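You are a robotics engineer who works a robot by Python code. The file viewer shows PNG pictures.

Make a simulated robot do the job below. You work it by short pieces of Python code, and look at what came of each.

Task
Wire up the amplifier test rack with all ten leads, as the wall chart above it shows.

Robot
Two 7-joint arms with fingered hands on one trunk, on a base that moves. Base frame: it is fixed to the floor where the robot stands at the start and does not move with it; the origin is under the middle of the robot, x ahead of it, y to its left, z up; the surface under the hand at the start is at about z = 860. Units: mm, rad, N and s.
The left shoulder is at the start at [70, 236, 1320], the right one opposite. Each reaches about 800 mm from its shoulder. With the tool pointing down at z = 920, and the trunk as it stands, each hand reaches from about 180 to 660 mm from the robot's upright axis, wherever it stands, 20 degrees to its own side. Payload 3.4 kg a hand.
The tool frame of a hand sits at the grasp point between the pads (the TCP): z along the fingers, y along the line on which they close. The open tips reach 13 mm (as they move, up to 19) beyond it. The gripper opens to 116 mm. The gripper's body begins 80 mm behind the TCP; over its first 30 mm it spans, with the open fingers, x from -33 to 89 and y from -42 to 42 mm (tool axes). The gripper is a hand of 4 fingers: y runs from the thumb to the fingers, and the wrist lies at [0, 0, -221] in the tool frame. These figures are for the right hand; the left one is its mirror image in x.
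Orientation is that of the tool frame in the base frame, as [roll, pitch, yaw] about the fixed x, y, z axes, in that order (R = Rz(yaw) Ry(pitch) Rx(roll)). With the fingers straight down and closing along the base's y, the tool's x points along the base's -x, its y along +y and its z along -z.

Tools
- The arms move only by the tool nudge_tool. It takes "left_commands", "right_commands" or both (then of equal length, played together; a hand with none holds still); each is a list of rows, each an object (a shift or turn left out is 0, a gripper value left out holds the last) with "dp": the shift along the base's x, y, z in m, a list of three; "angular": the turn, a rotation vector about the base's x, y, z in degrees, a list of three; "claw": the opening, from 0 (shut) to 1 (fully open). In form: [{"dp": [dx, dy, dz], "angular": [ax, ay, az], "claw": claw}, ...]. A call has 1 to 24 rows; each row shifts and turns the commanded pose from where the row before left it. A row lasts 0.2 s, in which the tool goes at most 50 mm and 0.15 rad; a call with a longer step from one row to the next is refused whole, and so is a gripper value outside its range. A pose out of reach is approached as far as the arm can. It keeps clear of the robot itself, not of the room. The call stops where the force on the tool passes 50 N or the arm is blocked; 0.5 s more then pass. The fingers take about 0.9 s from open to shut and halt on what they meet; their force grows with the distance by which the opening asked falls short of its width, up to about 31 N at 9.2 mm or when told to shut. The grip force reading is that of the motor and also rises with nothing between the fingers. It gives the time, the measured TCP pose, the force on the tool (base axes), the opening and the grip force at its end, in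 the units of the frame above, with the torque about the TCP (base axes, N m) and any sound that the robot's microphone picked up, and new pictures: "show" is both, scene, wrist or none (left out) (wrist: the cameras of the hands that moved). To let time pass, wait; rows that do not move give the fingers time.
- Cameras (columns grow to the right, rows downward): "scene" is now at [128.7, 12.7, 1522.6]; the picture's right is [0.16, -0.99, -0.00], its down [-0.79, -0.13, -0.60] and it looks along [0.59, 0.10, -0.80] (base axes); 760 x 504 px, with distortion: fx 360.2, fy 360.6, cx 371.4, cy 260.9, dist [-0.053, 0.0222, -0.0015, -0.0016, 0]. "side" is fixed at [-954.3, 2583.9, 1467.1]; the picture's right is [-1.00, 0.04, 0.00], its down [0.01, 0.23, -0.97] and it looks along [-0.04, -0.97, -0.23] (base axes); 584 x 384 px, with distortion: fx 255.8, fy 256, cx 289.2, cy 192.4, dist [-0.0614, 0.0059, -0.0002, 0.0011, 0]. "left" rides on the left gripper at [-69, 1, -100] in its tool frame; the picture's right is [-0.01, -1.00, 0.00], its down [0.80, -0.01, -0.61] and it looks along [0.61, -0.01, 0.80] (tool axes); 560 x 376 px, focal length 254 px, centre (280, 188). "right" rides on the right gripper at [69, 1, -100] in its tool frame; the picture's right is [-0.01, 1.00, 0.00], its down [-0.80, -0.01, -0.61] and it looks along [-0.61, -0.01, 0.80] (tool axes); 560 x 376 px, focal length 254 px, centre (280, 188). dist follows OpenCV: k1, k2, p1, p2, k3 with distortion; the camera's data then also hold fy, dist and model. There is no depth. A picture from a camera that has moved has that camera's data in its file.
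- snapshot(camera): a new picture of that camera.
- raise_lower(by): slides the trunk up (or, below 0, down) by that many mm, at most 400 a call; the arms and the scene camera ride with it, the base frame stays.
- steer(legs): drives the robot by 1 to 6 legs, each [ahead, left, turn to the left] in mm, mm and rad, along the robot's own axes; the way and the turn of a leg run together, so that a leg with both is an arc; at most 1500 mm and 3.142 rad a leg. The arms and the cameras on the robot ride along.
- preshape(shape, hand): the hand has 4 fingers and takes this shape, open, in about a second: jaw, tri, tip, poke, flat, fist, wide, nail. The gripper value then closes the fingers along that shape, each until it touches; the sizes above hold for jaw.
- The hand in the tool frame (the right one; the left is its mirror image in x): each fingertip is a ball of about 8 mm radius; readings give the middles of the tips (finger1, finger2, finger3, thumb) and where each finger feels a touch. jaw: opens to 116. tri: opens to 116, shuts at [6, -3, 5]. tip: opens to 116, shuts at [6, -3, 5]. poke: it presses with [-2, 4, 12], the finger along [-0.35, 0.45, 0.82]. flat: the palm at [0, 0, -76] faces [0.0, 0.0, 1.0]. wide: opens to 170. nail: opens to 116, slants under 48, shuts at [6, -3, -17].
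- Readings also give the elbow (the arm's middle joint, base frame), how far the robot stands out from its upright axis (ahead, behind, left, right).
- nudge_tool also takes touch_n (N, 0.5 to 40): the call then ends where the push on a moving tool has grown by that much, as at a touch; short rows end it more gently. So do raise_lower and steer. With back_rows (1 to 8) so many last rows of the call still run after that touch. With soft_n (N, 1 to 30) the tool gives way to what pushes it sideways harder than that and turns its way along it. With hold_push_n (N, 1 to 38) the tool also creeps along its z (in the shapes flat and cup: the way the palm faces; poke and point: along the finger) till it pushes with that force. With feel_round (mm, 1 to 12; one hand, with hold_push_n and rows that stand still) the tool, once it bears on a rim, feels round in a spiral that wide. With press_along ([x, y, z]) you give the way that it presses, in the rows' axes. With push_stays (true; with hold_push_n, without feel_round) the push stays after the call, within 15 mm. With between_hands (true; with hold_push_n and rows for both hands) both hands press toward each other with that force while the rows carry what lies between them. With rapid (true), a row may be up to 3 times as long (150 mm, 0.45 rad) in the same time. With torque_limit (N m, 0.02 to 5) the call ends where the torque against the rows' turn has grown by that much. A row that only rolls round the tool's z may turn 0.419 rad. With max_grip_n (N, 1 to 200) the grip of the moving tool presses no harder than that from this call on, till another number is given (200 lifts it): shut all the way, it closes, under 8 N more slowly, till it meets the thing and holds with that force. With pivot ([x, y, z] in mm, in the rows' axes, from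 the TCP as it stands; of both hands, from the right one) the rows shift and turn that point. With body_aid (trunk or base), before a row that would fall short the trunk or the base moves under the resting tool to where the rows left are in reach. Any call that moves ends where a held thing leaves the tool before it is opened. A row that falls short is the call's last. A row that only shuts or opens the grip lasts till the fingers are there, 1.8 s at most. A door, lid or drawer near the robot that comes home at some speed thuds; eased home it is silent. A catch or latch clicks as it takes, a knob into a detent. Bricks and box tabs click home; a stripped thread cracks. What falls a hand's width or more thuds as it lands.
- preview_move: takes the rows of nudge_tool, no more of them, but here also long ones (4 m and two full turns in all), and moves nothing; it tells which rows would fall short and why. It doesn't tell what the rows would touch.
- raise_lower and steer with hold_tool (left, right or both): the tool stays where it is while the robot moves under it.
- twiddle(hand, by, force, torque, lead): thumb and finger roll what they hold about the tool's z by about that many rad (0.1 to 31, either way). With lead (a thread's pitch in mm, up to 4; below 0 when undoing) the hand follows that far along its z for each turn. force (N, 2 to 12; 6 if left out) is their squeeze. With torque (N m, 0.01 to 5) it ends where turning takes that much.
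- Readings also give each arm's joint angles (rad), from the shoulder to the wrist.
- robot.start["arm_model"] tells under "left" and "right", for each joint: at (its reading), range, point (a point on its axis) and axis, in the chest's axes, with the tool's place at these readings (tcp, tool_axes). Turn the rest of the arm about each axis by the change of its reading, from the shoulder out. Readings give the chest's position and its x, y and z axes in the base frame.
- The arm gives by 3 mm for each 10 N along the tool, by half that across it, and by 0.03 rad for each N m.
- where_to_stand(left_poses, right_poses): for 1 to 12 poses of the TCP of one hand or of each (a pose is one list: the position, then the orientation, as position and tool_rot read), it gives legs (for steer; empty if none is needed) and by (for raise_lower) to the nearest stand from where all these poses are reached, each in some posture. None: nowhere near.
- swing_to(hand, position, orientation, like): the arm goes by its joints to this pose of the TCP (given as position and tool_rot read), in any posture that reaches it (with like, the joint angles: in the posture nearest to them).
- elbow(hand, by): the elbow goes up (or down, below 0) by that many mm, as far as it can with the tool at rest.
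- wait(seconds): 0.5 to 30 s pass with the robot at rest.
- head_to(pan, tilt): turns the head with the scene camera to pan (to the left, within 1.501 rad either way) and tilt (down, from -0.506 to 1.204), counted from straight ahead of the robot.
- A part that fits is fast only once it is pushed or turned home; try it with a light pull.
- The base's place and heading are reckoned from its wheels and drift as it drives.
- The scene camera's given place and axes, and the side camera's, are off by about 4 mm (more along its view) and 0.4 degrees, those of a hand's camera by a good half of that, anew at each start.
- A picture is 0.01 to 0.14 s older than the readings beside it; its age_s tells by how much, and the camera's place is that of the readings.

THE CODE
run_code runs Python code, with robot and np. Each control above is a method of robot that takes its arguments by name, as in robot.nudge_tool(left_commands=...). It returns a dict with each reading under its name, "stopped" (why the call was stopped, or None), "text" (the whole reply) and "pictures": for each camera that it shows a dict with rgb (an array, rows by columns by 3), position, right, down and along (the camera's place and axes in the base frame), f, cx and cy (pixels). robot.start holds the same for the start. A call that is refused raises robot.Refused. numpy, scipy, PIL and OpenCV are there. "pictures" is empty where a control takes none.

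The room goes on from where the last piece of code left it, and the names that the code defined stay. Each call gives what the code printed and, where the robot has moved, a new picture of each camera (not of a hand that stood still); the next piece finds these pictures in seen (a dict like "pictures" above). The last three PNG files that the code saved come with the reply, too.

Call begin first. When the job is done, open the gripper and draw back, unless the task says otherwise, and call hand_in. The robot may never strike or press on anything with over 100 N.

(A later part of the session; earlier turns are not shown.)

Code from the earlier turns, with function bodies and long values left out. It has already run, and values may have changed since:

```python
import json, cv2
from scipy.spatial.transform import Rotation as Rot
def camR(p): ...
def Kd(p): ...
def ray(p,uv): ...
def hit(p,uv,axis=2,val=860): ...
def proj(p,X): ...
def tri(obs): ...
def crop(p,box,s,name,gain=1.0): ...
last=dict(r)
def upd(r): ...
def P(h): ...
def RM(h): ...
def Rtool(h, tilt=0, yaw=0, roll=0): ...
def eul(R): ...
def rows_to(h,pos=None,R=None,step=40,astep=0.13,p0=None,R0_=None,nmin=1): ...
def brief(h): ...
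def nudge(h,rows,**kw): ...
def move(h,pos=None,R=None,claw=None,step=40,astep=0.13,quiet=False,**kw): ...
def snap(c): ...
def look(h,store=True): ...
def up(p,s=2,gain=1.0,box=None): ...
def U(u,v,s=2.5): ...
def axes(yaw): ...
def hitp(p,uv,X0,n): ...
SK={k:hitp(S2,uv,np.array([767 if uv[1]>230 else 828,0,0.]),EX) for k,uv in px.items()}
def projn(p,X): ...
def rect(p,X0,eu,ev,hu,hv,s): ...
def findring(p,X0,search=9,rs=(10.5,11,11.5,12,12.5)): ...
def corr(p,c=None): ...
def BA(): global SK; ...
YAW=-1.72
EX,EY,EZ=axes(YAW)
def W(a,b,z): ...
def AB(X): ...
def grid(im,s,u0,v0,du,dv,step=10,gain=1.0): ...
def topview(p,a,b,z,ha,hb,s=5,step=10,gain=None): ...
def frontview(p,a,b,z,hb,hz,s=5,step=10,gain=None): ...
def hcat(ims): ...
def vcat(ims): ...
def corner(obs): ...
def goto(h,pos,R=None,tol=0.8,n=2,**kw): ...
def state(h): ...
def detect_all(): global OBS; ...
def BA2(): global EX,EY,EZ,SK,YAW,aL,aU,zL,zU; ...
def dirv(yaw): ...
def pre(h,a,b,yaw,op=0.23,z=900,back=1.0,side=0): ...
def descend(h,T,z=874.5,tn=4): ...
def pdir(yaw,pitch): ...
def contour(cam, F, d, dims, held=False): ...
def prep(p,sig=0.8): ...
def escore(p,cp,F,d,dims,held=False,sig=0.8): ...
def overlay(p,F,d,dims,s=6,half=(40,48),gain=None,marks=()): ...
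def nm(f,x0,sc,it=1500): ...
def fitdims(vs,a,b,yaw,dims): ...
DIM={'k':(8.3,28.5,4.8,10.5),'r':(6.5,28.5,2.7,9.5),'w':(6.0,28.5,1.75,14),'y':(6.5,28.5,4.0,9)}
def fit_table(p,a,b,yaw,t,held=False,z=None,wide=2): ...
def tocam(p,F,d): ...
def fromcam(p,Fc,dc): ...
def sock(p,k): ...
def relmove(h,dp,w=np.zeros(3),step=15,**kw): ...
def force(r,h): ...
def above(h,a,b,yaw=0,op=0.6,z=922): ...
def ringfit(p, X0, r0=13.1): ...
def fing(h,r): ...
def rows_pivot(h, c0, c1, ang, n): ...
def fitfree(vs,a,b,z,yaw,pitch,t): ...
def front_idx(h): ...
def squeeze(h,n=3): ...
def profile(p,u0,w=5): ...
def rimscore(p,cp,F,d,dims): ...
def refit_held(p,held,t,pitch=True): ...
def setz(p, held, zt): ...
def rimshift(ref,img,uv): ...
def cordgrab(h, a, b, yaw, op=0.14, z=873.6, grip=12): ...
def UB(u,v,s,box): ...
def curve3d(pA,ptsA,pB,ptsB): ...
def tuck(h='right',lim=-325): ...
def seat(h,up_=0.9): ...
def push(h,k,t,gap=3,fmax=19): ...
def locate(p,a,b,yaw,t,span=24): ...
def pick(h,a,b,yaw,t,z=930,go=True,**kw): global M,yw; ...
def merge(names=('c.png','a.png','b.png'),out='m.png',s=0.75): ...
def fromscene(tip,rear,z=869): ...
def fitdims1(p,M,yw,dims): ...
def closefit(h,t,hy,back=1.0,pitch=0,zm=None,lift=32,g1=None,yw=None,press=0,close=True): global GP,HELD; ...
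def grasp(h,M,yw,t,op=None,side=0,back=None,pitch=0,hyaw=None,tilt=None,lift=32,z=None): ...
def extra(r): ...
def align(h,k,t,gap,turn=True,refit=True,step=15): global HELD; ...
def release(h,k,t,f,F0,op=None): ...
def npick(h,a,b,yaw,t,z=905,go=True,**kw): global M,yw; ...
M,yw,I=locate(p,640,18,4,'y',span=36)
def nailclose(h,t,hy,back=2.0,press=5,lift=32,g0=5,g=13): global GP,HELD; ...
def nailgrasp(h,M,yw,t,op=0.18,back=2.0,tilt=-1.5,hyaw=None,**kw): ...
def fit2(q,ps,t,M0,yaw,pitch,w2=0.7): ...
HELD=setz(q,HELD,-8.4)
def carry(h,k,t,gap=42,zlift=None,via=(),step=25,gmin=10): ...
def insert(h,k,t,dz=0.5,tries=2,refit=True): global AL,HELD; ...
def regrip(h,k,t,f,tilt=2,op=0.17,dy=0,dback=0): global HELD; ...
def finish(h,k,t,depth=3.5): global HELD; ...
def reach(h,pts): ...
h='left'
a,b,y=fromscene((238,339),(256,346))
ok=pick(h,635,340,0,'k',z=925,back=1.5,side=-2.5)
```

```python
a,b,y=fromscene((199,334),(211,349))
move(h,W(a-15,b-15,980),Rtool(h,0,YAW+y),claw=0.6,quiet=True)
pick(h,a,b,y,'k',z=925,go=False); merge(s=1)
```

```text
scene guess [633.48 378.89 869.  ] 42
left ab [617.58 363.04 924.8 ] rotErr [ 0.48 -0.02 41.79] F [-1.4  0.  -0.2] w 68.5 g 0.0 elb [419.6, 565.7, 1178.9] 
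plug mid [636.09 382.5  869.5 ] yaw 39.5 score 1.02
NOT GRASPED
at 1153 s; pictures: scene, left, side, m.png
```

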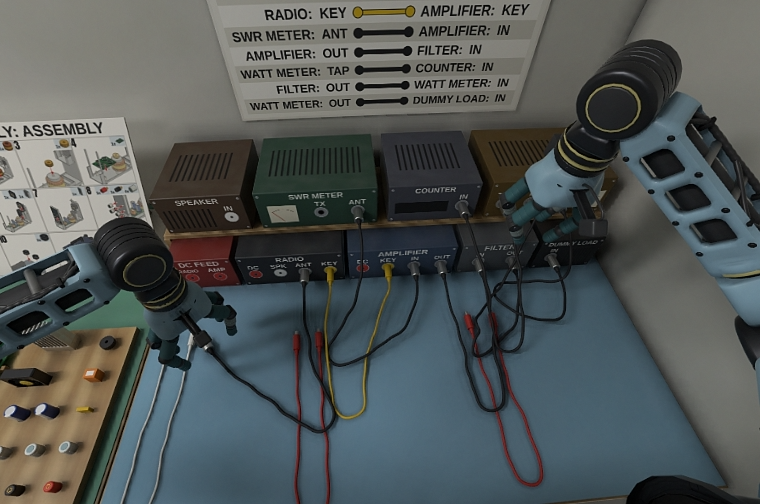

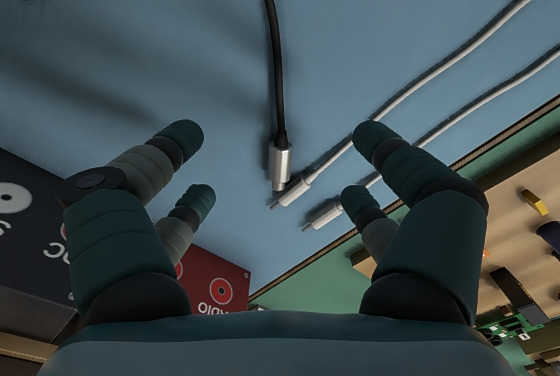

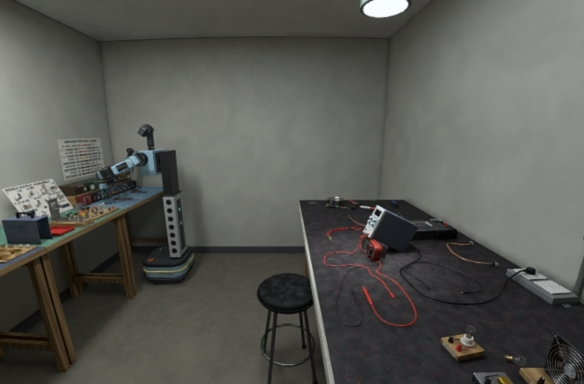

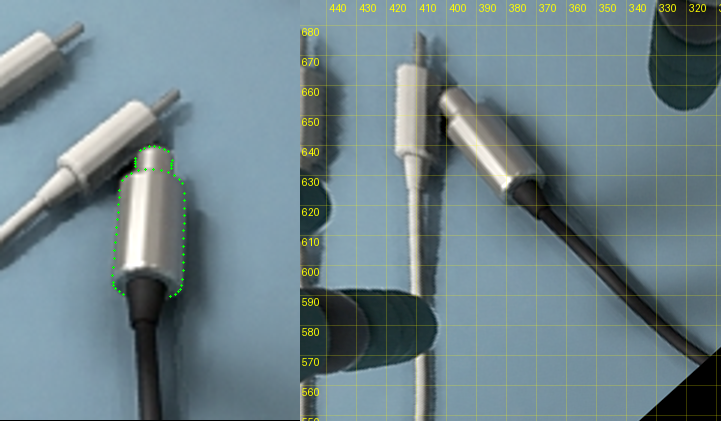

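```python
ok=grasp(h,M,yw,'k',back=2,side=-1.5)
if ok and carry(h,'SWR_TX','k',zlift=1040,via=[(650,260,1040)]): insert(h,'SWR_TX','k')
merge(s=0.6)
```

```text
left ab [621.32 368.55 876.7 ] rotErr [ 0.31 -0.27 39.73] F [-0.4 -0.2  0.4] w 23.7 g 0.1 elb [421.6, 561.8, 1162.4] 
  seat z 873.6 f 0.3 -> 873.8 0.0
  mid in tool [20.12 -1.29  5.03] yaw in hand 1.9 score 1.06 grip 30.9
  front gap 25.1 mid -0.9 z 4.4 | rear gap 16.0 | contacts [17.88  7.33  3.83 19.   -7.85  3.75] 4
  z by touch 5.0 grip 31.5
  shift on lifting (np.int64(0), np.int64(0))
  refit [-0.23 -0.09 -0.45  1.89] 1.008 1.041 pitch 1.9
left ab [ 741.28  164.29 1001.8 ] rotErr [ 0.21  1.6  -1.35] F [ 0.5  0.3 -0.5] w 0.0 g 31.0 elb [550.5, 377.0, 1202.3] 
  shift on the way 0 0
  refit [ 0.21  0.14 -1.38 -0.91] 0.899 1.01 pitch -1.2
  align [-41.8   0.6  -1.5] [0.4 0.9]  [-1.2  1.3]
  align [-21.4   1.1   0.7] [-0.3  0.4]  [0.1 0.1]
  align [-17.3  -0.9  -1.3] [-1.4  0.1]  [0. 0.]
  near [-2.49  0.    0.71]
  >> heard: snap
  push home -1.6:0(0,0) -0.2:0(0,-0) 1.4:0(0,0) 2.2:2(-1,1) 3.0:3(-0,0) 4.7:4(1,0) 5.4:7(-0,1) 6.3:9(-0,0) 8.1:10(1,0) 9.8:9(1,0) 10.6:11(-0,-1) 10.3:15(1,0)
  pull test [-2.1  3.5] moved 0.0
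  open F [-1.29 -0.24 -0.5 ]
left ab [ 760.48  161.26 1050.4 ] rotErr [0.33 0.33 0.08] F [-0.2 -0.3  0.2] w 29.0 g 0.2 elb [556.8, 362.1, 1225.9]
at 1204 s; pictures: scene, left, side, m.png
```

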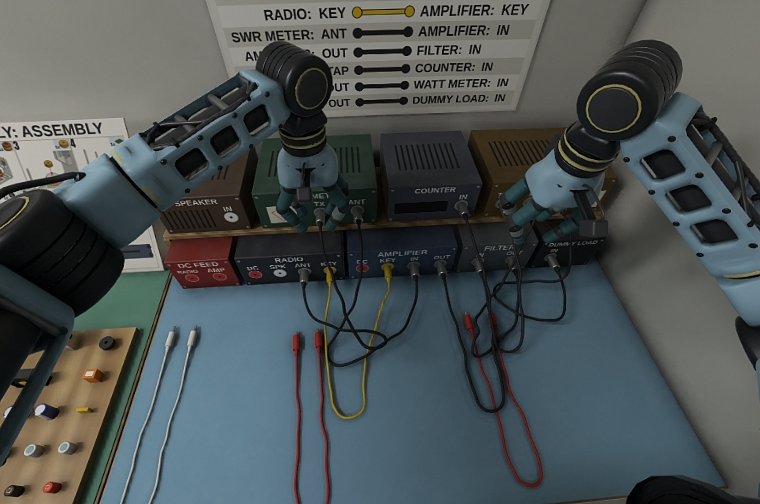

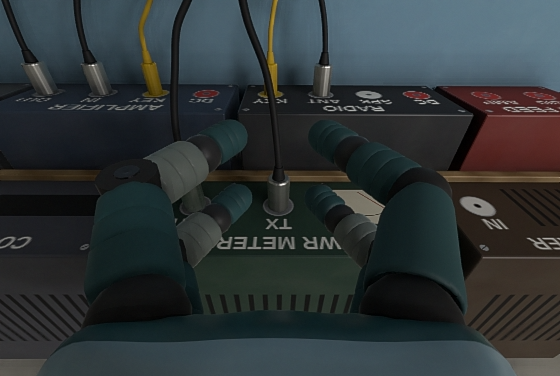

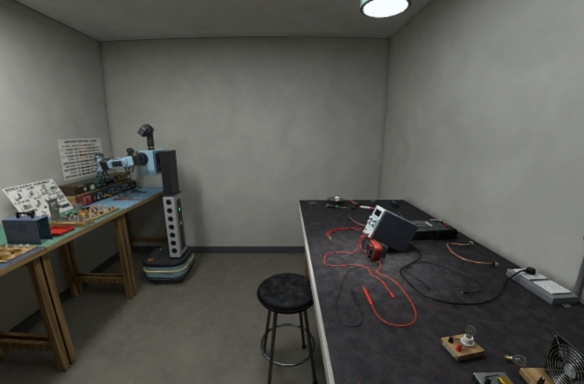

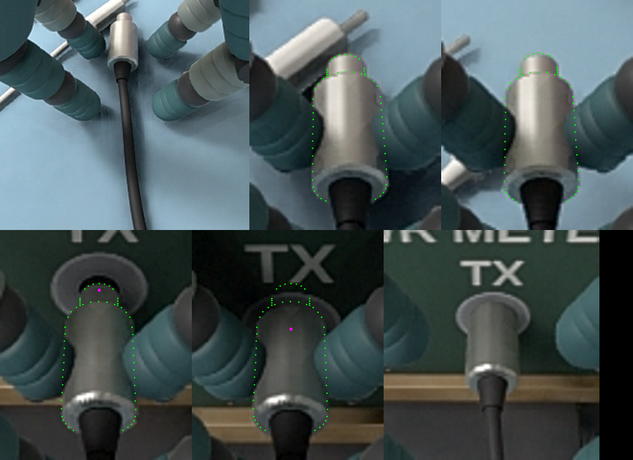

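```python
DIM['r']=(6.3,28.0,2.7,9.3); DIM['w']=(6.0,28.0,1.75,14.0)
def lightgrasp(h,M,yw,t,op=0.18,back=2.0,tilt=-3,hyaw=None,side=None,g=6,**kw):
    hy=yw if hyaw is None else hyaw; side=(-1.5 if h=='left' else -0.7) if side is None else side
    d=dirv(hy);R=Rtool(h,tilt,YAW+hy);fx=np.array([-19. if h=='right' else 19.,0,4.5])
    T=W(M[0],M[1],873.5)-back*d+side*np.cross(EZ,d)-R@fx;zt=T[2]
    goto(h,np.array([T[0],T[1],zt+22]),R,claw=op)
    r=descend(h,T,zt,3)
    if r['stopped'] and P(h)[2]>zt+1.5:
        print('BLOCKED'); up(look(h,False),3,1.5,(100,100,460,376)).save('a.png'); return False
    return nailclose(h,t,hy,back,g0=None,g=g,**kw)
def creep(h,s=5):
    q0=look(h,False);upd(robot.wait(seconds=s));q=look(h,False);F,d=fromcam(q,*HELD)
    sh=rimshift(q0['rgb'],q['rgb'],projn(corr(q),F-28*d+3*EZ));print('  creep',int(sh[0]),int(sh[1]),last[h+'_grip_force']);squeeze(h,3);return q
move(h,W(640,230,1040),Rtool(h,0,YAW),quiet=True)
pick(h,632,219,0,'r',z=925,go=False)
ok=lightgrasp(h,M,yw,'r'); q=creep(h); merge(s=0.8)
```

```text
left ab [610.42 218.86 924.7 ] rotErr [-0.03  0.06 -0.03] F [-0.5  0.1  0.1] w 68.6 g 0.0 elb [496.3, 479.2, 1155.2] 
plug mid [629.75 218.69 867.5 ] yaw 3.3 score 1.3
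NOT GRASPED
left ab [610.73 215.27 879.2 ] rotErr [-0.15  3.04  3.41] F [ 0.2 -0.1 -0.3] w 21.3 g 0.0 elb [491.5, 473.4, 1137.2] 
  pressed z 872.9 [None, [23.7, 20.5, 14.0], [22.2, -19.7, 13.6], None]
  mid in tool [19.62 -2.84  7.82] yaw in hand 1.5 score 1.16 grip 5.5
  front gap 23.3 mid -1.7 z 6.5 | rear gap 12.5 | contacts [17.97  4.28  7.05 18.67 -8.05  7.  ] 4
  shift on lifting 1 2 grip 6.3
  creep 0 0 6.1
  front gap 23.3 mid -1.7 z 6.5 | rear gap 12.5 | contacts [18.    3.6   6.83 18.7  -8.47  7.13] 3
at 1228 s; pictures: scene, left, side, m.png
```

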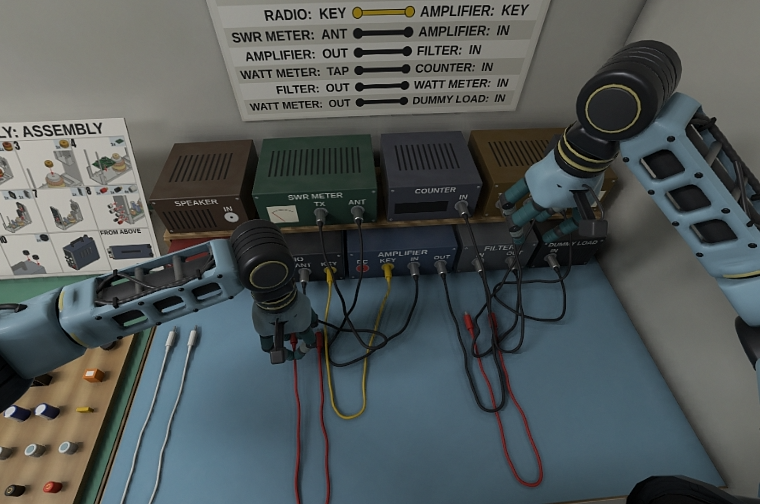

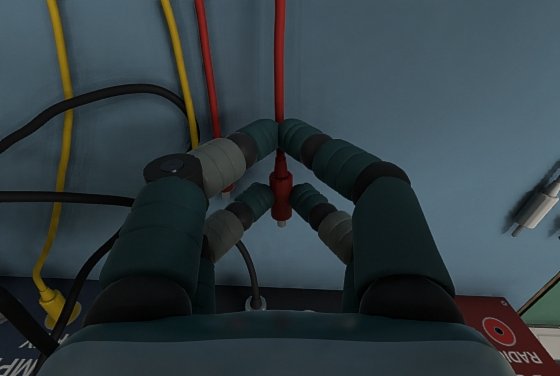

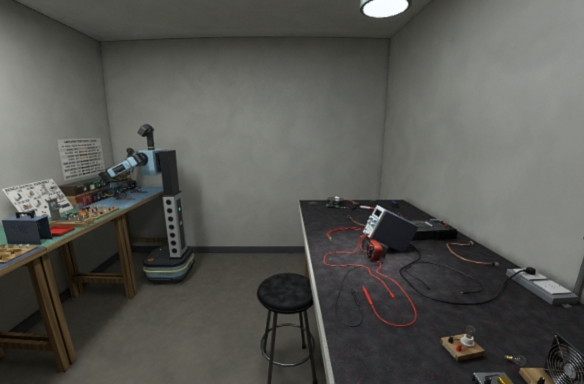

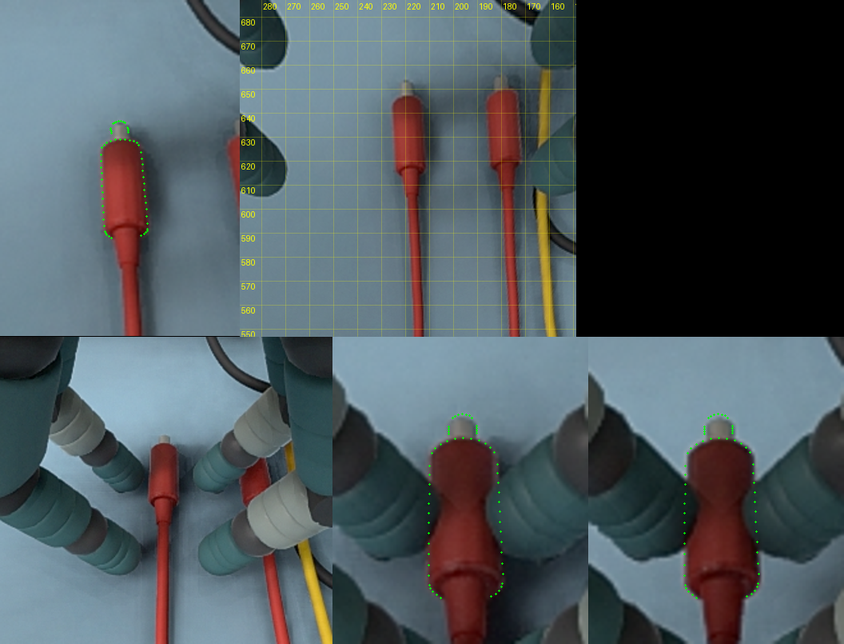

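```python
relmove(h,-22*EZ); qa=look(h,False); ims=[qa]
F,d=fromcam(qa,*HELD);uv=projn(corr(qa),F-28*d+3*EZ)
for g in(10,15,22):
    nudge(h,[{'claw':0},{},{}],max_grip_n=g); upd(robot.wait(seconds=2)); print(g,last[h+'_grip_force']); squeeze(h,4)
    q=look(h,False); ims.append(q); print('  shift',rimshift(qa['rgb'],q['rgb'],uv)[:2])
    if last[h+'_grip_force']<g-3: break
q=creep(h,6); ims.append(q)
hcat([overlay(x_,*fromcam(x_,*HELD),DIM['r'],4,half=(30,48)) for x_ in ims]).save('a.png')
```

```text
10 10.0
  front gap 21.5 mid -2.2 z 5.4 | rear gap 12.5 | contacts [18.53  3.72  6.95 18.98 -7.9   6.98] 4
  shift (np.int64(0), np.int64(0))
15 5.4
  front gap 21.3 mid -2.2 z 6.3 | rear gap 12.5 | contacts [18.85  4.3   7.78 19.07 -7.92  8.2 ] 4
  shift (np.int64(0), np.int64(-1))
  creep 0 0 5.1
  front gap 21.3 mid -2.2 z 6.3 | rear gap 12.5 | contacts [19.27  4.2   8.37 18.83 -8.2   8.03] 3
at 1250 s; pictures: scene, left, side, a.png
```

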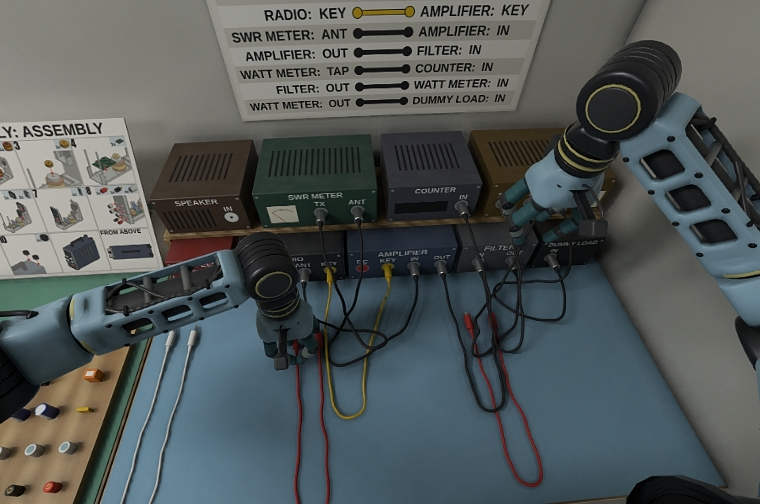

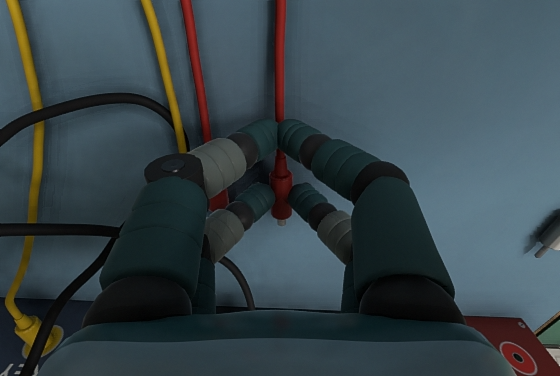

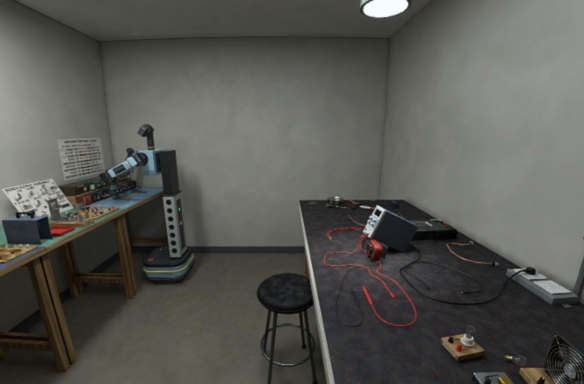

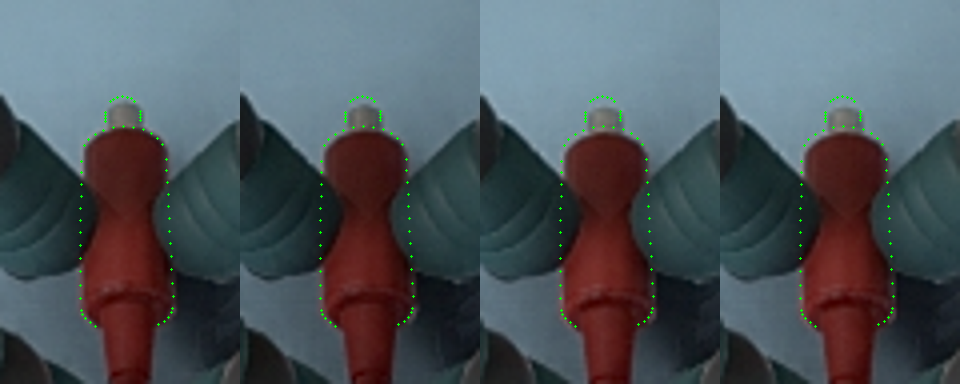

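```python
descend(h,P(h),876,2); nudge(h,[{'claw':0.17},{}])
ok=nailclose(h,'r',3.3,g0=None,g=6)
def caldims(p,held,t,heldflag=True):
    cp=corr(p);F,d=fromcam(p,*held);d0=np.array(DIM[t]);s=np.cross(EZ,d)
    def f(x): return -escore(p,cp,F+x[0]*d+x[1]*s,Rot.from_euler('z',x[2],degrees=True).apply(d),d0+np.array([x[3],x[4],0,x[5]]),heldflag)+0.004*(x[3]**2*4+x[4]**2+x[5]**2)
    x=nm(f,np.zeros(6),[.5,.5,1,.2,.5,.5],600).x;print('dims',d0+np.array([x[3],x[4],0,x[5]]),x[:3]);return tuple(d0+np.array([x[3],x[4],0,x[5]])),tocam(p,F+x[0]*d+x[1]*s,Rot.from_euler('z',x[2],degrees=True).apply(d))
DIM['r'],HELD=caldims(GP[1],HELD,'r')
HELD=refit_held(GP[2],HELD,'r')
hcat([overlay(x_,*fromcam(x_,*HELD),DIM['r'],6,half=(30,44),gain=1.7) for x_ in GP[1:]]).save('a.png')
```

```text
left ab [608.92 215.42 878.3 ] rotErr [-0.03  3.04  3.41] F [0.  0.1 0. ] w 0.0 g 5.3 elb [490.7, 470.3, 1133.7] 
  pressed z 874.2 [None, [22.7, 18.7, 13.9], [23.2, -20.3, 14.0], None]
  mid in tool [19.68  0.13  5.68] yaw in hand 0.1 score 1.14 grip 5.7
  front gap 23.4 mid 1.5 z 5.0 | rear gap 11.9 | contacts [19.25  7.28  6.2  18.93 -5.12  5.17] 4
  shift on lifting 1 2 grip 6.0
dims [ 6.32 28.55  2.7   9.05] [ 0.09 -0.05 -0.05]
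  refit [-0.04  0.32 -0.08 -0.24] 1.346 1.397 pitch -0.3
at 1265 s; pictures: scene, left, side, a.png
```

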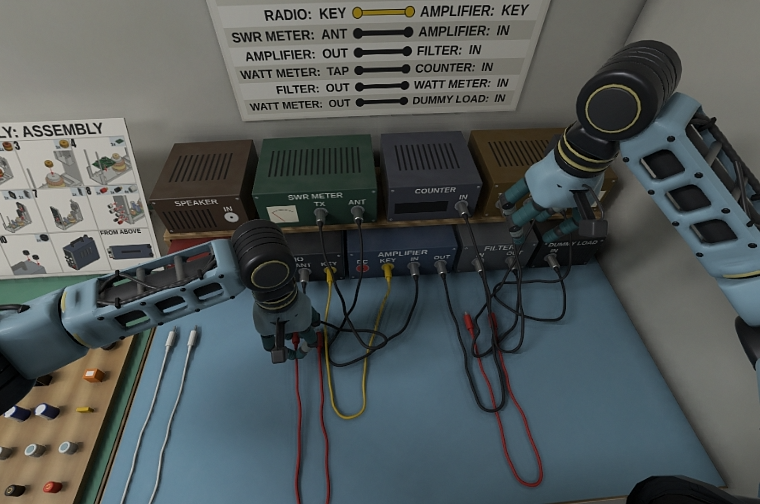

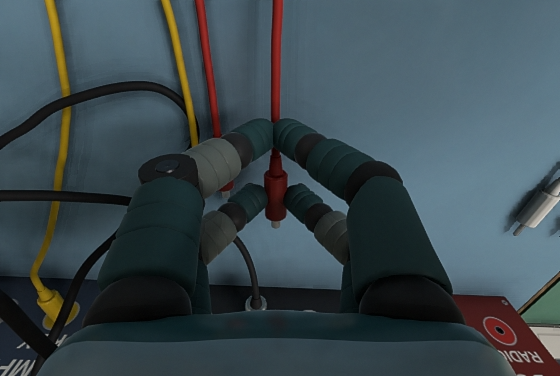

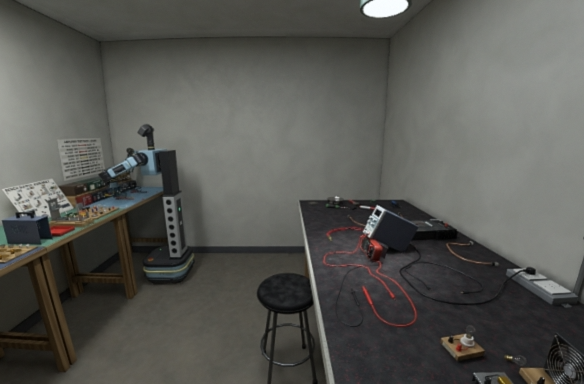

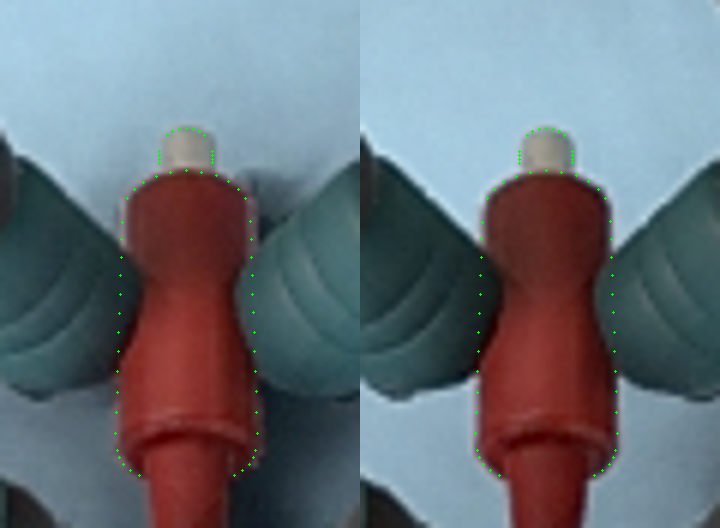

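```python
def rimshift(ref,img,uv,w=7):
    u,v=int(uv[0]),int(uv[1])
    f=lambda a:cv2.cvtColor(a,cv2.COLOR_RGB2LAB).astype(np.float32)
    T=f(ref)[v-8:v+11,u-w:u+w+1];I=f(img)[v-20:v+23,u-w-8:u+w+9]
    m=cv2.matchTemplate(I,T,cv2.TM_CCOEFF_NORMED);j,i=np.unravel_index(m.argmax(),m.shape)
    return int(i-8),int(j-12),float(m.max())
def stage1(h,k,t,dz=0.3,fmax=4.5,dmax=None,pitch=True):
    global HELD,AL
    p=look(h,False); HELD=refit_held(p,HELD,t,pitch=pitch); ims=[overlay(p,*fromcam(p,*HELD),DIM[t],4)]
    a1=align(h,k,t,22,refit=False); a2=align(h,k,t,18,refit=False); a3=align(h,k,t,3,turn=False,refit=False); AL=a3
    q0=look(h,False);S=ringfit(q0,SK[k])[0];F,d=fromcam(q0,*HELD);e=AB(F+DIM[t][3]*d-S);print('  near',e)
    ims.append(overlay(q0,F,d,DIM[t],4,marks=[S]))
    if np.abs(e[1:]).max()<3: relmove(h,-e[1]*EY+(dz-np.clip(e[2],-1,1)*0.5)*EZ)
    out=feed(h,k,t,3,fmax,dmax); ims.append(out[-1]); hcat(ims).save('b.png'); return out[:-1]
def feed(h,k,t,gap=3,fmax=4.5,dmax=None):
    dmax=dmax or DIM[t][3]*0.55
    r=nudge(h,[{},{},{}]);F0=force(r,h);q=look(h,False);F,d=fromcam(q,*HELD);uv=projn(corr(q),F-28*d+3*EZ);cmd=-gap;log=[];res='full'
    for i in range(20):
        r=nudge(h,[{'dp':(EX*0.0012).tolist()},{},{},{}],show='wrist');cmd+=1.2
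        Fm=force(r,h)-F0;dep=cmd+Fm[0]/2.2;sh=rimshift(q['rgb'],r['pictures'][h]['rgb'],uv)
        log.append('%.1f:%.1f(%.0f,%.0f)'%(dep,-Fm[0],Fm[1],Fm[2])+('[%d,%d]'%sh[:2] if max(abs(sh[0]),abs(sh[1]))>0 else ''))
        if max(abs(sh[0]),abs(sh[1]))>=3: res='slip';break
        if -Fm[0]>fmax: res='force';break
        if dep>dmax: res='deep';break
    print('  feed',res,' '.join(log))
    q=look(h,False);S=ringfit(q,SK[k])[0];F,d=fromcam(q,*HELD);e=AB(F+DIM[t][3]*d-S);print('  tip-socket',e)
    return res,-Fm[0],dep,overlay(q,F,d,DIM[t],6,half=(36,32),gain=1.8,marks=[S])
if carry(h,'FEED_AMP','r',zlift=960,via=[(640,330,960)],gmin=3,step=20): s1=stage1(h,'FEED_AMP','r')
```

```text
left ab [681.16 371.61 903.7 ] rotErr [0.16 2.4  0.25] F [ 1.1  0.2 -0.4] w 0.0 g 6.1 elb [461.0, 531.4, 1170.6] 
  shift on the way 0 0
  refit [-0.09  0.07 -0.1  -0.9 ] 1.423 1.435 pitch -0.8
  align [-43.1   0.2  -0.3] [-0.1  0.1]  [-0.8 -0.1]
  align [-20.5   0.4   0.1] [-0.3  0.2]  [-0.1 -0.1]
  align [-18.2   0.2   0.3] [0.3 0.9]  [0. 0.]
  near [-1.25  0.03 -0.64]
  feed slip -1.6:-0.4(-0,0) -0.9:0.6(-0,0)[0,-1] 0.2:0.9(-0,0)[0,-2] 1.0:1.7(-0,0)[0,-2] 1.6:3.0(0,0)[0,-3]
  tip-socket [ 2.97 -0.01 -0.76]
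at 1283 s; pictures: scene, left, side, b.png
```

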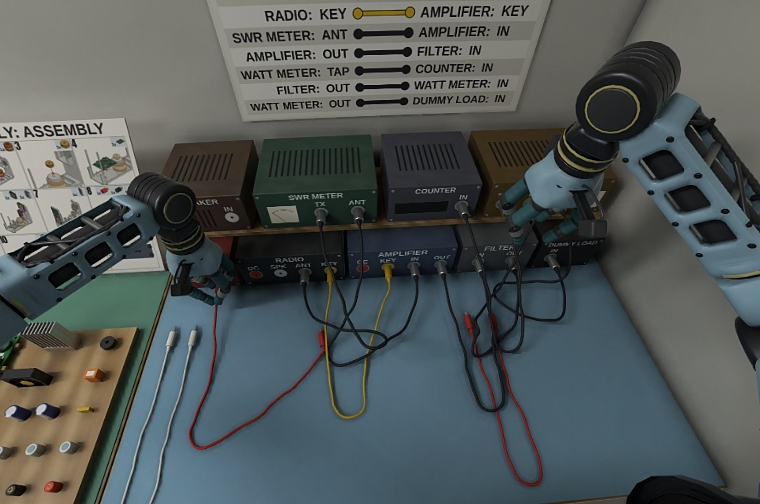

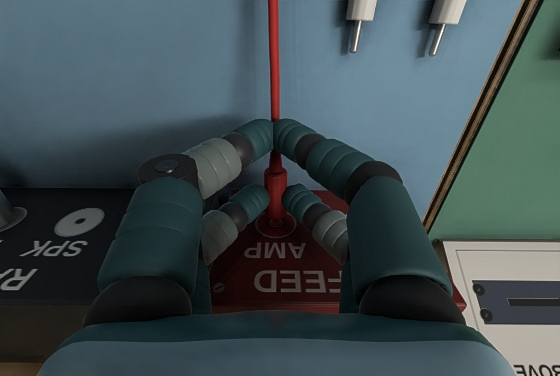

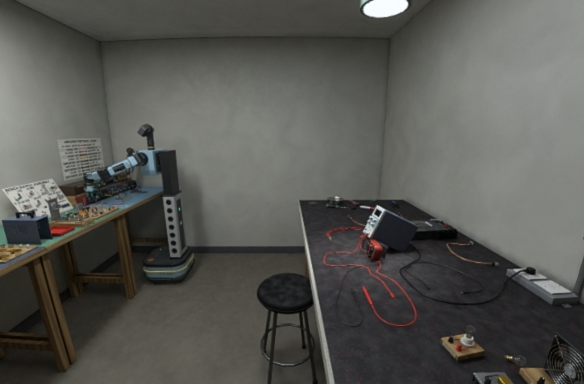

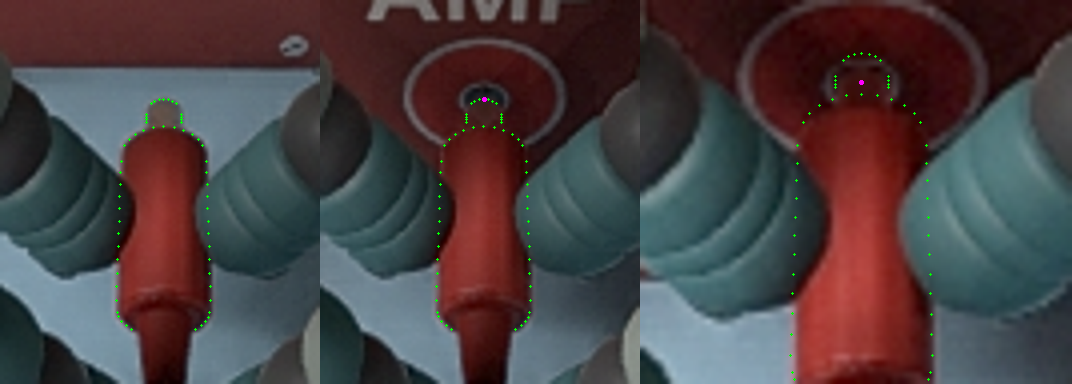

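```python
q0=look(h,False);F,d=fromcam(q0,*HELD);uv=projn(corr(q0),F-30*d+3*EZ)
r=nudge(h,[{'dp':(EX*0.004).tolist()},{},{}],show='wrist');print(force(r,h),rimshift(q0['rgb'],r['pictures'][h]['rgb'],uv)); squeeze(h)
q=look(h,False);S=ringfit(q,SK['FEED_AMP'])[0];H2=refit_held(q,HELD,'r');F,d=fromcam(q,*H2);print(AB(F-S))
hcat([overlay(x_,*fromcam(x_,*H2),DIM['r'],6,half=(36,44),gain=1.9,marks=[S]) for x_ in(q0,q)]).save('a.png')
```

```text
[-5.64 -0.08  0.99] (0, -6, 0.9226870536804199)
  front gap 21.7 mid 2.0 z 4.7 | rear gap 12.9 | contacts [18.67  5.77  7.03 18.97 -3.77  5.93] 3
  refit [-4.7   0.36  3.1   0.14] 0.744 0.901 pitch -0.1
[-6.74  1.06 -0.39]
at 1286 s; pictures: scene, left, side, a.png
```

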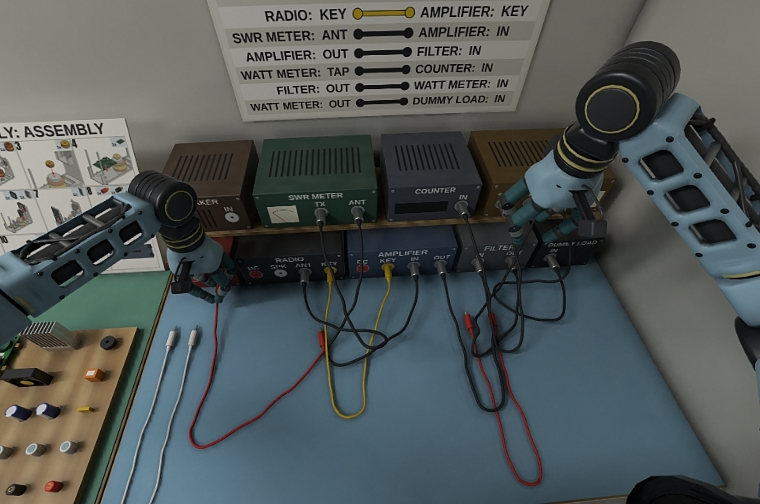

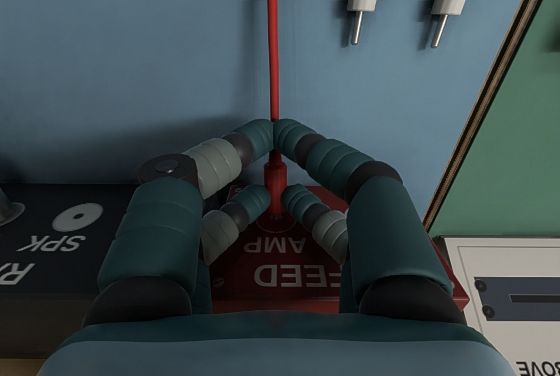

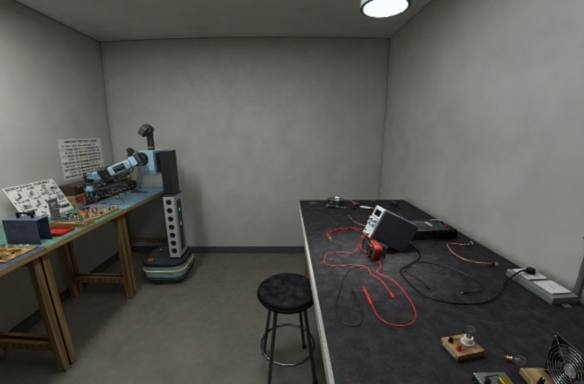

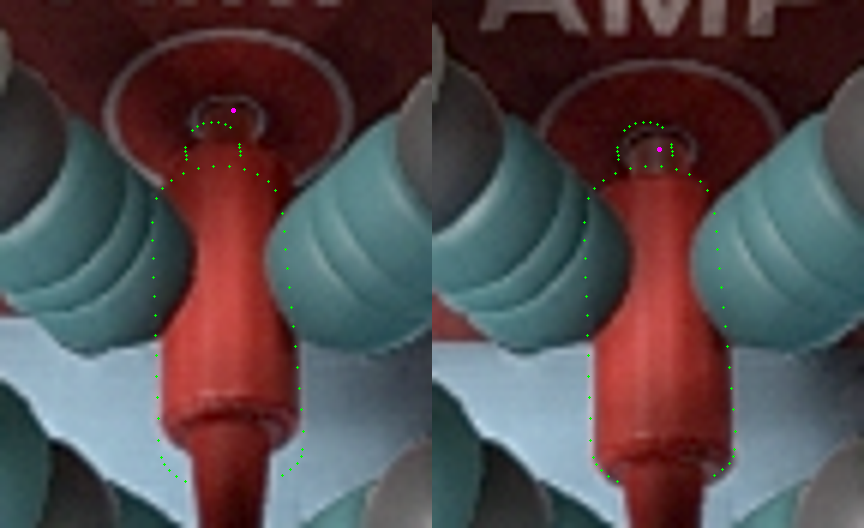

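```python
relmove(h,-8*EX,step=3); relmove(h,-30*EX,step=10); squeeze(h)
move(h,W(640,340,905),Rtool(h,0,YAW+15),step=12,quiet=True)
move(h,W(560,290,898),Rtool(h,0,YAW+40),step=12,quiet=True); state(h); squeeze(h)
p=look(h,False); hcat([topview(p,570,285,862,80,90,4),up(p,3,1.5,(220,110,340,300))]).save('a.png')
```

```text
front gap 21.7 mid 2.0 z 4.7 | rear gap 12.9 | contacts [19.    6.13  7.   19.17 -4.    6.  ] 3
left ab [560.96 288.14 898.7 ] rotErr [-0.09  0.16 40.02] F [0.  0.  0.3] w 0.0 g 5.8 elb [431.5, 543.5, 1141.8] 
  front gap 21.7 mid 2.0 z 4.7 | rear gap 12.9 | contacts [19.07  6.03  7.1  19.5  -3.03  6.9 ] 3
at 1294 s; pictures: scene, left, side, a.png
```

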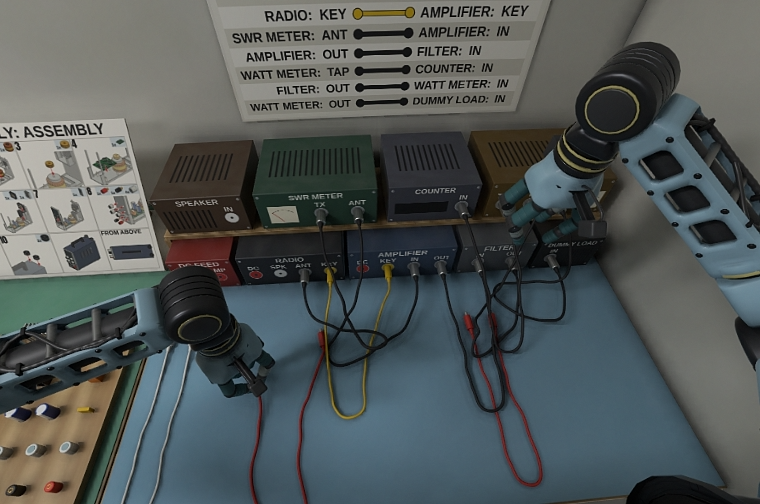

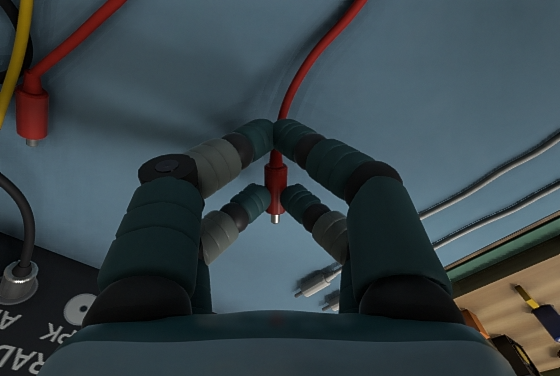

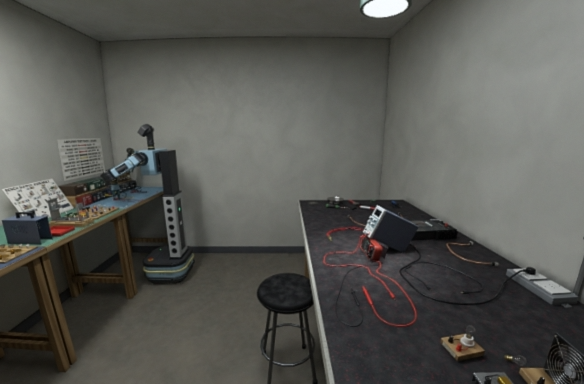

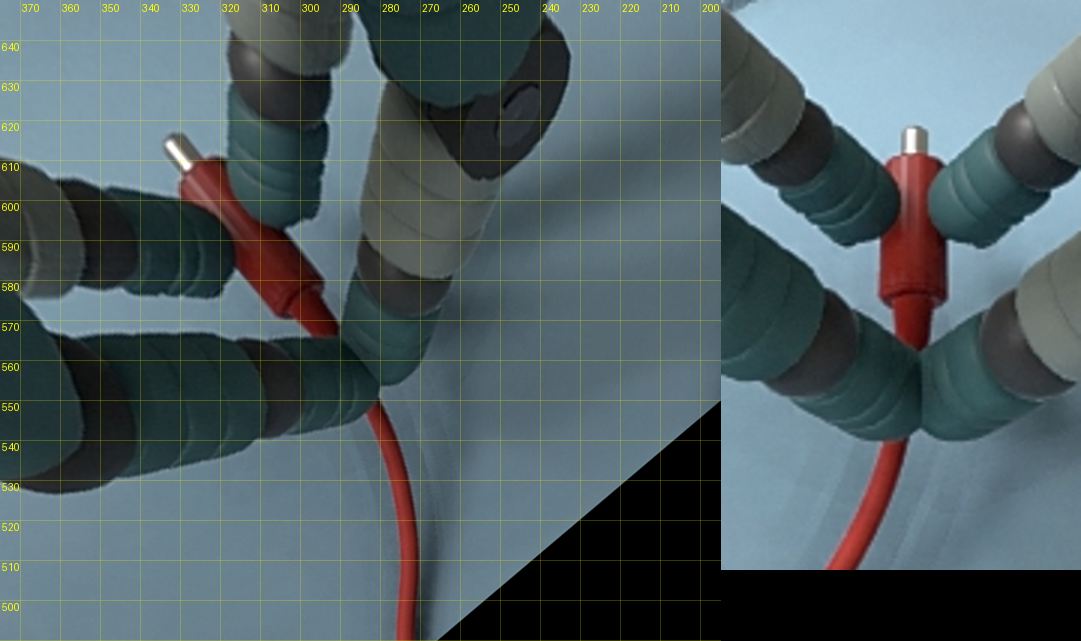

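```python
import inspect
print(state('left')); print(state('right'))
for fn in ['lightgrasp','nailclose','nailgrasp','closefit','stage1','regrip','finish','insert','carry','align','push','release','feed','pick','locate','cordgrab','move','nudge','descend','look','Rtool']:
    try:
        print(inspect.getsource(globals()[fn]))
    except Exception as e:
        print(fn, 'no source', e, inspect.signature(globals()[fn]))
```

```text
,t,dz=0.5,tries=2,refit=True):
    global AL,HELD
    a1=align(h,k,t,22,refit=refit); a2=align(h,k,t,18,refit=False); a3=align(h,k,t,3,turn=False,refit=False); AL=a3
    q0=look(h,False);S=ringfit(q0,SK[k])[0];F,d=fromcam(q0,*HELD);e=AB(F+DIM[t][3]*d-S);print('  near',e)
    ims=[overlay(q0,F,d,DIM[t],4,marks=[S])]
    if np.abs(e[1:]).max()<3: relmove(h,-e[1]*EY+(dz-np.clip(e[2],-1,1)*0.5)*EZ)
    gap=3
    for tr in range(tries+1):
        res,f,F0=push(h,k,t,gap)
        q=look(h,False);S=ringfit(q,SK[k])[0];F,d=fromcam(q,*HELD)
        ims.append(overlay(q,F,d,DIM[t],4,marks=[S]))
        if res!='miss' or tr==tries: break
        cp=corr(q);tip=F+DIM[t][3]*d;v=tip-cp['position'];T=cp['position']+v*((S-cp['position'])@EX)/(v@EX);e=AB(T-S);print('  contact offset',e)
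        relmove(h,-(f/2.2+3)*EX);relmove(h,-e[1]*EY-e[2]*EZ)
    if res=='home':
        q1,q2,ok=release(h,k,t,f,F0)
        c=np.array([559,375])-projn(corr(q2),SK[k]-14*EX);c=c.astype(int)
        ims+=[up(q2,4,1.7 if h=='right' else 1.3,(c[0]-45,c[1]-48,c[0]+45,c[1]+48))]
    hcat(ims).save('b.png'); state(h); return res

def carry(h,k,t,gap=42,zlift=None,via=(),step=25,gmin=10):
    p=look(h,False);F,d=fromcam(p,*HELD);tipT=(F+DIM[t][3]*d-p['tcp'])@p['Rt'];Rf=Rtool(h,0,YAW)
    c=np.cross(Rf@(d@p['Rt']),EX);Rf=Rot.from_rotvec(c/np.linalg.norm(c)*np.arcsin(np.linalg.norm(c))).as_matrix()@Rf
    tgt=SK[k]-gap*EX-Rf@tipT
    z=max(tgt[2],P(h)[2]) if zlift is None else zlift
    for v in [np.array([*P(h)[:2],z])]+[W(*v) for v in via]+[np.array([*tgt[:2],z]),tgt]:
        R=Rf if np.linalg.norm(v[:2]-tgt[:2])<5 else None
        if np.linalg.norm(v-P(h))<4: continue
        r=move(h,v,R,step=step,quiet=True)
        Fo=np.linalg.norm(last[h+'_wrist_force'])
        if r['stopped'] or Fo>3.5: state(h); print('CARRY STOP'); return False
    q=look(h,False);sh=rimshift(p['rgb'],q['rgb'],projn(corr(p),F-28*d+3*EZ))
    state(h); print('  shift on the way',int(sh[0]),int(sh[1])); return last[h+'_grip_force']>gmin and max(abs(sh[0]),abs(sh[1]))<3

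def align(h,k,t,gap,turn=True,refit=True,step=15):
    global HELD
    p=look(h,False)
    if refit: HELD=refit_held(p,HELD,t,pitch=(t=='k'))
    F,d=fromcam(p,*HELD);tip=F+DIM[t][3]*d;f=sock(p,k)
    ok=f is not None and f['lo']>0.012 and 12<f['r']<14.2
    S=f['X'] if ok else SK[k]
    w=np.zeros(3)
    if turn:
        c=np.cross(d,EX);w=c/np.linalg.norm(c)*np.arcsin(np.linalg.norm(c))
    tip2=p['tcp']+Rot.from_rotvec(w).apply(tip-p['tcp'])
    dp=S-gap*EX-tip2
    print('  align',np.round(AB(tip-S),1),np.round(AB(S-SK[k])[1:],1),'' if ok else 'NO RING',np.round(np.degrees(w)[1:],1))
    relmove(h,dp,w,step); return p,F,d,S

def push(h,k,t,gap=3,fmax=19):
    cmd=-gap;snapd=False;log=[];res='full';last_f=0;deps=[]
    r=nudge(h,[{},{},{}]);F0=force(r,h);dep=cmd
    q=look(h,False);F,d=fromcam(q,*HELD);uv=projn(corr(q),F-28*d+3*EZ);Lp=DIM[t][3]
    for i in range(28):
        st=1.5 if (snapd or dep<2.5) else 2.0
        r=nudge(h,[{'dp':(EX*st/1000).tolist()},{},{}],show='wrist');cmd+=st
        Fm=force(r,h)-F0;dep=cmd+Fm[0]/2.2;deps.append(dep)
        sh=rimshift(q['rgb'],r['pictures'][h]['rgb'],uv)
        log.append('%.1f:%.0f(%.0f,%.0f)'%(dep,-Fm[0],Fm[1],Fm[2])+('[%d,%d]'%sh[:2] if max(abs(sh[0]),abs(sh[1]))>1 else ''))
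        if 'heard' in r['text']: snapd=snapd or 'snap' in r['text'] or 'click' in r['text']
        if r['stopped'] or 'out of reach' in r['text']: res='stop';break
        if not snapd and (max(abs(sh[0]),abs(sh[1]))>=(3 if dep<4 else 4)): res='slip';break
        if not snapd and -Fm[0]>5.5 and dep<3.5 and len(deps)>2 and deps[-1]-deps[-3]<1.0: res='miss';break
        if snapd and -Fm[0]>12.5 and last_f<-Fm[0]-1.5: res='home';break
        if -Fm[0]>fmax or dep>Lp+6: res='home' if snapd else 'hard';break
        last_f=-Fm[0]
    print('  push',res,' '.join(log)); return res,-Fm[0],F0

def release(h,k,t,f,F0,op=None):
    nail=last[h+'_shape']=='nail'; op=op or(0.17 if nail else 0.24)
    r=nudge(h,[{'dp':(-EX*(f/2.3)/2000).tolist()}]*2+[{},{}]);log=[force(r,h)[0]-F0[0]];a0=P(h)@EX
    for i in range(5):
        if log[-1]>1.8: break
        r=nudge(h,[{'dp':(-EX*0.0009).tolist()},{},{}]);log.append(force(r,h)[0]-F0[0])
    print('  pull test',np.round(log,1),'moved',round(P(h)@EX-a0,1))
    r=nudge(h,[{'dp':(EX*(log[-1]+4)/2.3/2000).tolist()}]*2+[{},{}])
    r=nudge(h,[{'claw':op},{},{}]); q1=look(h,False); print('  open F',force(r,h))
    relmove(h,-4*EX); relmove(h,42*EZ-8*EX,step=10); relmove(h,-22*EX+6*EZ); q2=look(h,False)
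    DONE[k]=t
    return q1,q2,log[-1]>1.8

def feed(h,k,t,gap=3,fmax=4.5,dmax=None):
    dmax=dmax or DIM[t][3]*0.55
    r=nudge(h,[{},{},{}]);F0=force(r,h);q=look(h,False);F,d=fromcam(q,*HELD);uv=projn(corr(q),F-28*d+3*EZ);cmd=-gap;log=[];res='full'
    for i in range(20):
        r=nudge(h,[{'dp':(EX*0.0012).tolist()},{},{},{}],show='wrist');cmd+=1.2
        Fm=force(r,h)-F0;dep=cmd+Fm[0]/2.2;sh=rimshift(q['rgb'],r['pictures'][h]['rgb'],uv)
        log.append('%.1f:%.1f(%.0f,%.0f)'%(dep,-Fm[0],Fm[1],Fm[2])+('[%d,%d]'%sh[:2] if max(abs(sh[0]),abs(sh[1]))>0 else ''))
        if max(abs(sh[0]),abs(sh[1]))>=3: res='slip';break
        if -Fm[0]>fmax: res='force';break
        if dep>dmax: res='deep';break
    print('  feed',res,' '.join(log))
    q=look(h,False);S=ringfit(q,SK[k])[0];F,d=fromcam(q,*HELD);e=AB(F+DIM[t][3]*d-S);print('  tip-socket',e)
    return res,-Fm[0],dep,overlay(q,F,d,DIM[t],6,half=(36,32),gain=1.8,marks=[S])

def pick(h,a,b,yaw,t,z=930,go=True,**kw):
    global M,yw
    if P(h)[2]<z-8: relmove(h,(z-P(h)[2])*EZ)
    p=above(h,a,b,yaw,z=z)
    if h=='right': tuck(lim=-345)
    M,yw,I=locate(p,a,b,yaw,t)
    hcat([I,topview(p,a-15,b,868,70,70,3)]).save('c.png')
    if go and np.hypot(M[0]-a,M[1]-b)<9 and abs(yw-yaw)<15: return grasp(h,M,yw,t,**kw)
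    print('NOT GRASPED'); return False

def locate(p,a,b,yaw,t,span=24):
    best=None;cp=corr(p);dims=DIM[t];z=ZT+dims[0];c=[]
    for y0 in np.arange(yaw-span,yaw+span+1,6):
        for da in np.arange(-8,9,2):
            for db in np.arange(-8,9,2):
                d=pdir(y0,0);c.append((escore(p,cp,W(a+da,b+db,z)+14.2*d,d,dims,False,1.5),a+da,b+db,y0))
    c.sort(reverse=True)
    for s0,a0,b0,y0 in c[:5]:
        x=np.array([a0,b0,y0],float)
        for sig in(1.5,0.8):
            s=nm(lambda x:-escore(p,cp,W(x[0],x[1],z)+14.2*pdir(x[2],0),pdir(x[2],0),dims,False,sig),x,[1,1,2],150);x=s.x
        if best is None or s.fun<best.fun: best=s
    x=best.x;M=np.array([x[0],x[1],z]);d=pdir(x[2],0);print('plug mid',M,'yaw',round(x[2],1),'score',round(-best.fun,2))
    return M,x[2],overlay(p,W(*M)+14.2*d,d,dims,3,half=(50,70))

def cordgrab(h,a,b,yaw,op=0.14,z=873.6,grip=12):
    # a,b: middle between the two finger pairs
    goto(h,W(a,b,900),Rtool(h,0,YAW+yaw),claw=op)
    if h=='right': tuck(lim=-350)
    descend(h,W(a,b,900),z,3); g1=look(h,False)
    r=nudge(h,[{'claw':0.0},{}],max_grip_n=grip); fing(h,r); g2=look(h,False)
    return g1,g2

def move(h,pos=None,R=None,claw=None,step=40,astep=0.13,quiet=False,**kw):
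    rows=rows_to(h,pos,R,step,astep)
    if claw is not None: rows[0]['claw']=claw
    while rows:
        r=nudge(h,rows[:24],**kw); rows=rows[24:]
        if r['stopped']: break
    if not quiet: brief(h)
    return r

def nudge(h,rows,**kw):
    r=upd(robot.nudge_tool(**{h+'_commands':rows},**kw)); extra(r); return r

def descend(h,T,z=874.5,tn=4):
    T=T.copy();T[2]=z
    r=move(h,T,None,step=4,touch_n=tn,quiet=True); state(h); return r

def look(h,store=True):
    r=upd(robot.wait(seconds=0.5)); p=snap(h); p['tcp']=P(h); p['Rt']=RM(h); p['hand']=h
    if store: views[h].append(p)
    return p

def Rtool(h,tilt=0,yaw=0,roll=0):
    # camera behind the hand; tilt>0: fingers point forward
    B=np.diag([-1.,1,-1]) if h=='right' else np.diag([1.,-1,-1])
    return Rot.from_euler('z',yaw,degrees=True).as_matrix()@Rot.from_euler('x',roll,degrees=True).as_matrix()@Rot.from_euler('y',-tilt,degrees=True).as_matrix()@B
at 1294 s; pictures: none, as the robot has not moved
```

```python
state('left')
```

```text
left ab [561.06 288.14 898.7 ] rotErr [ 0.02  0.25 39.9 ] F [-0.2  0.7  0. ] w 0.0 g 6.4 elb [431.5, 543.5, 1141.8]
at 1294 s; pictures: none, as the robot has not moved
```

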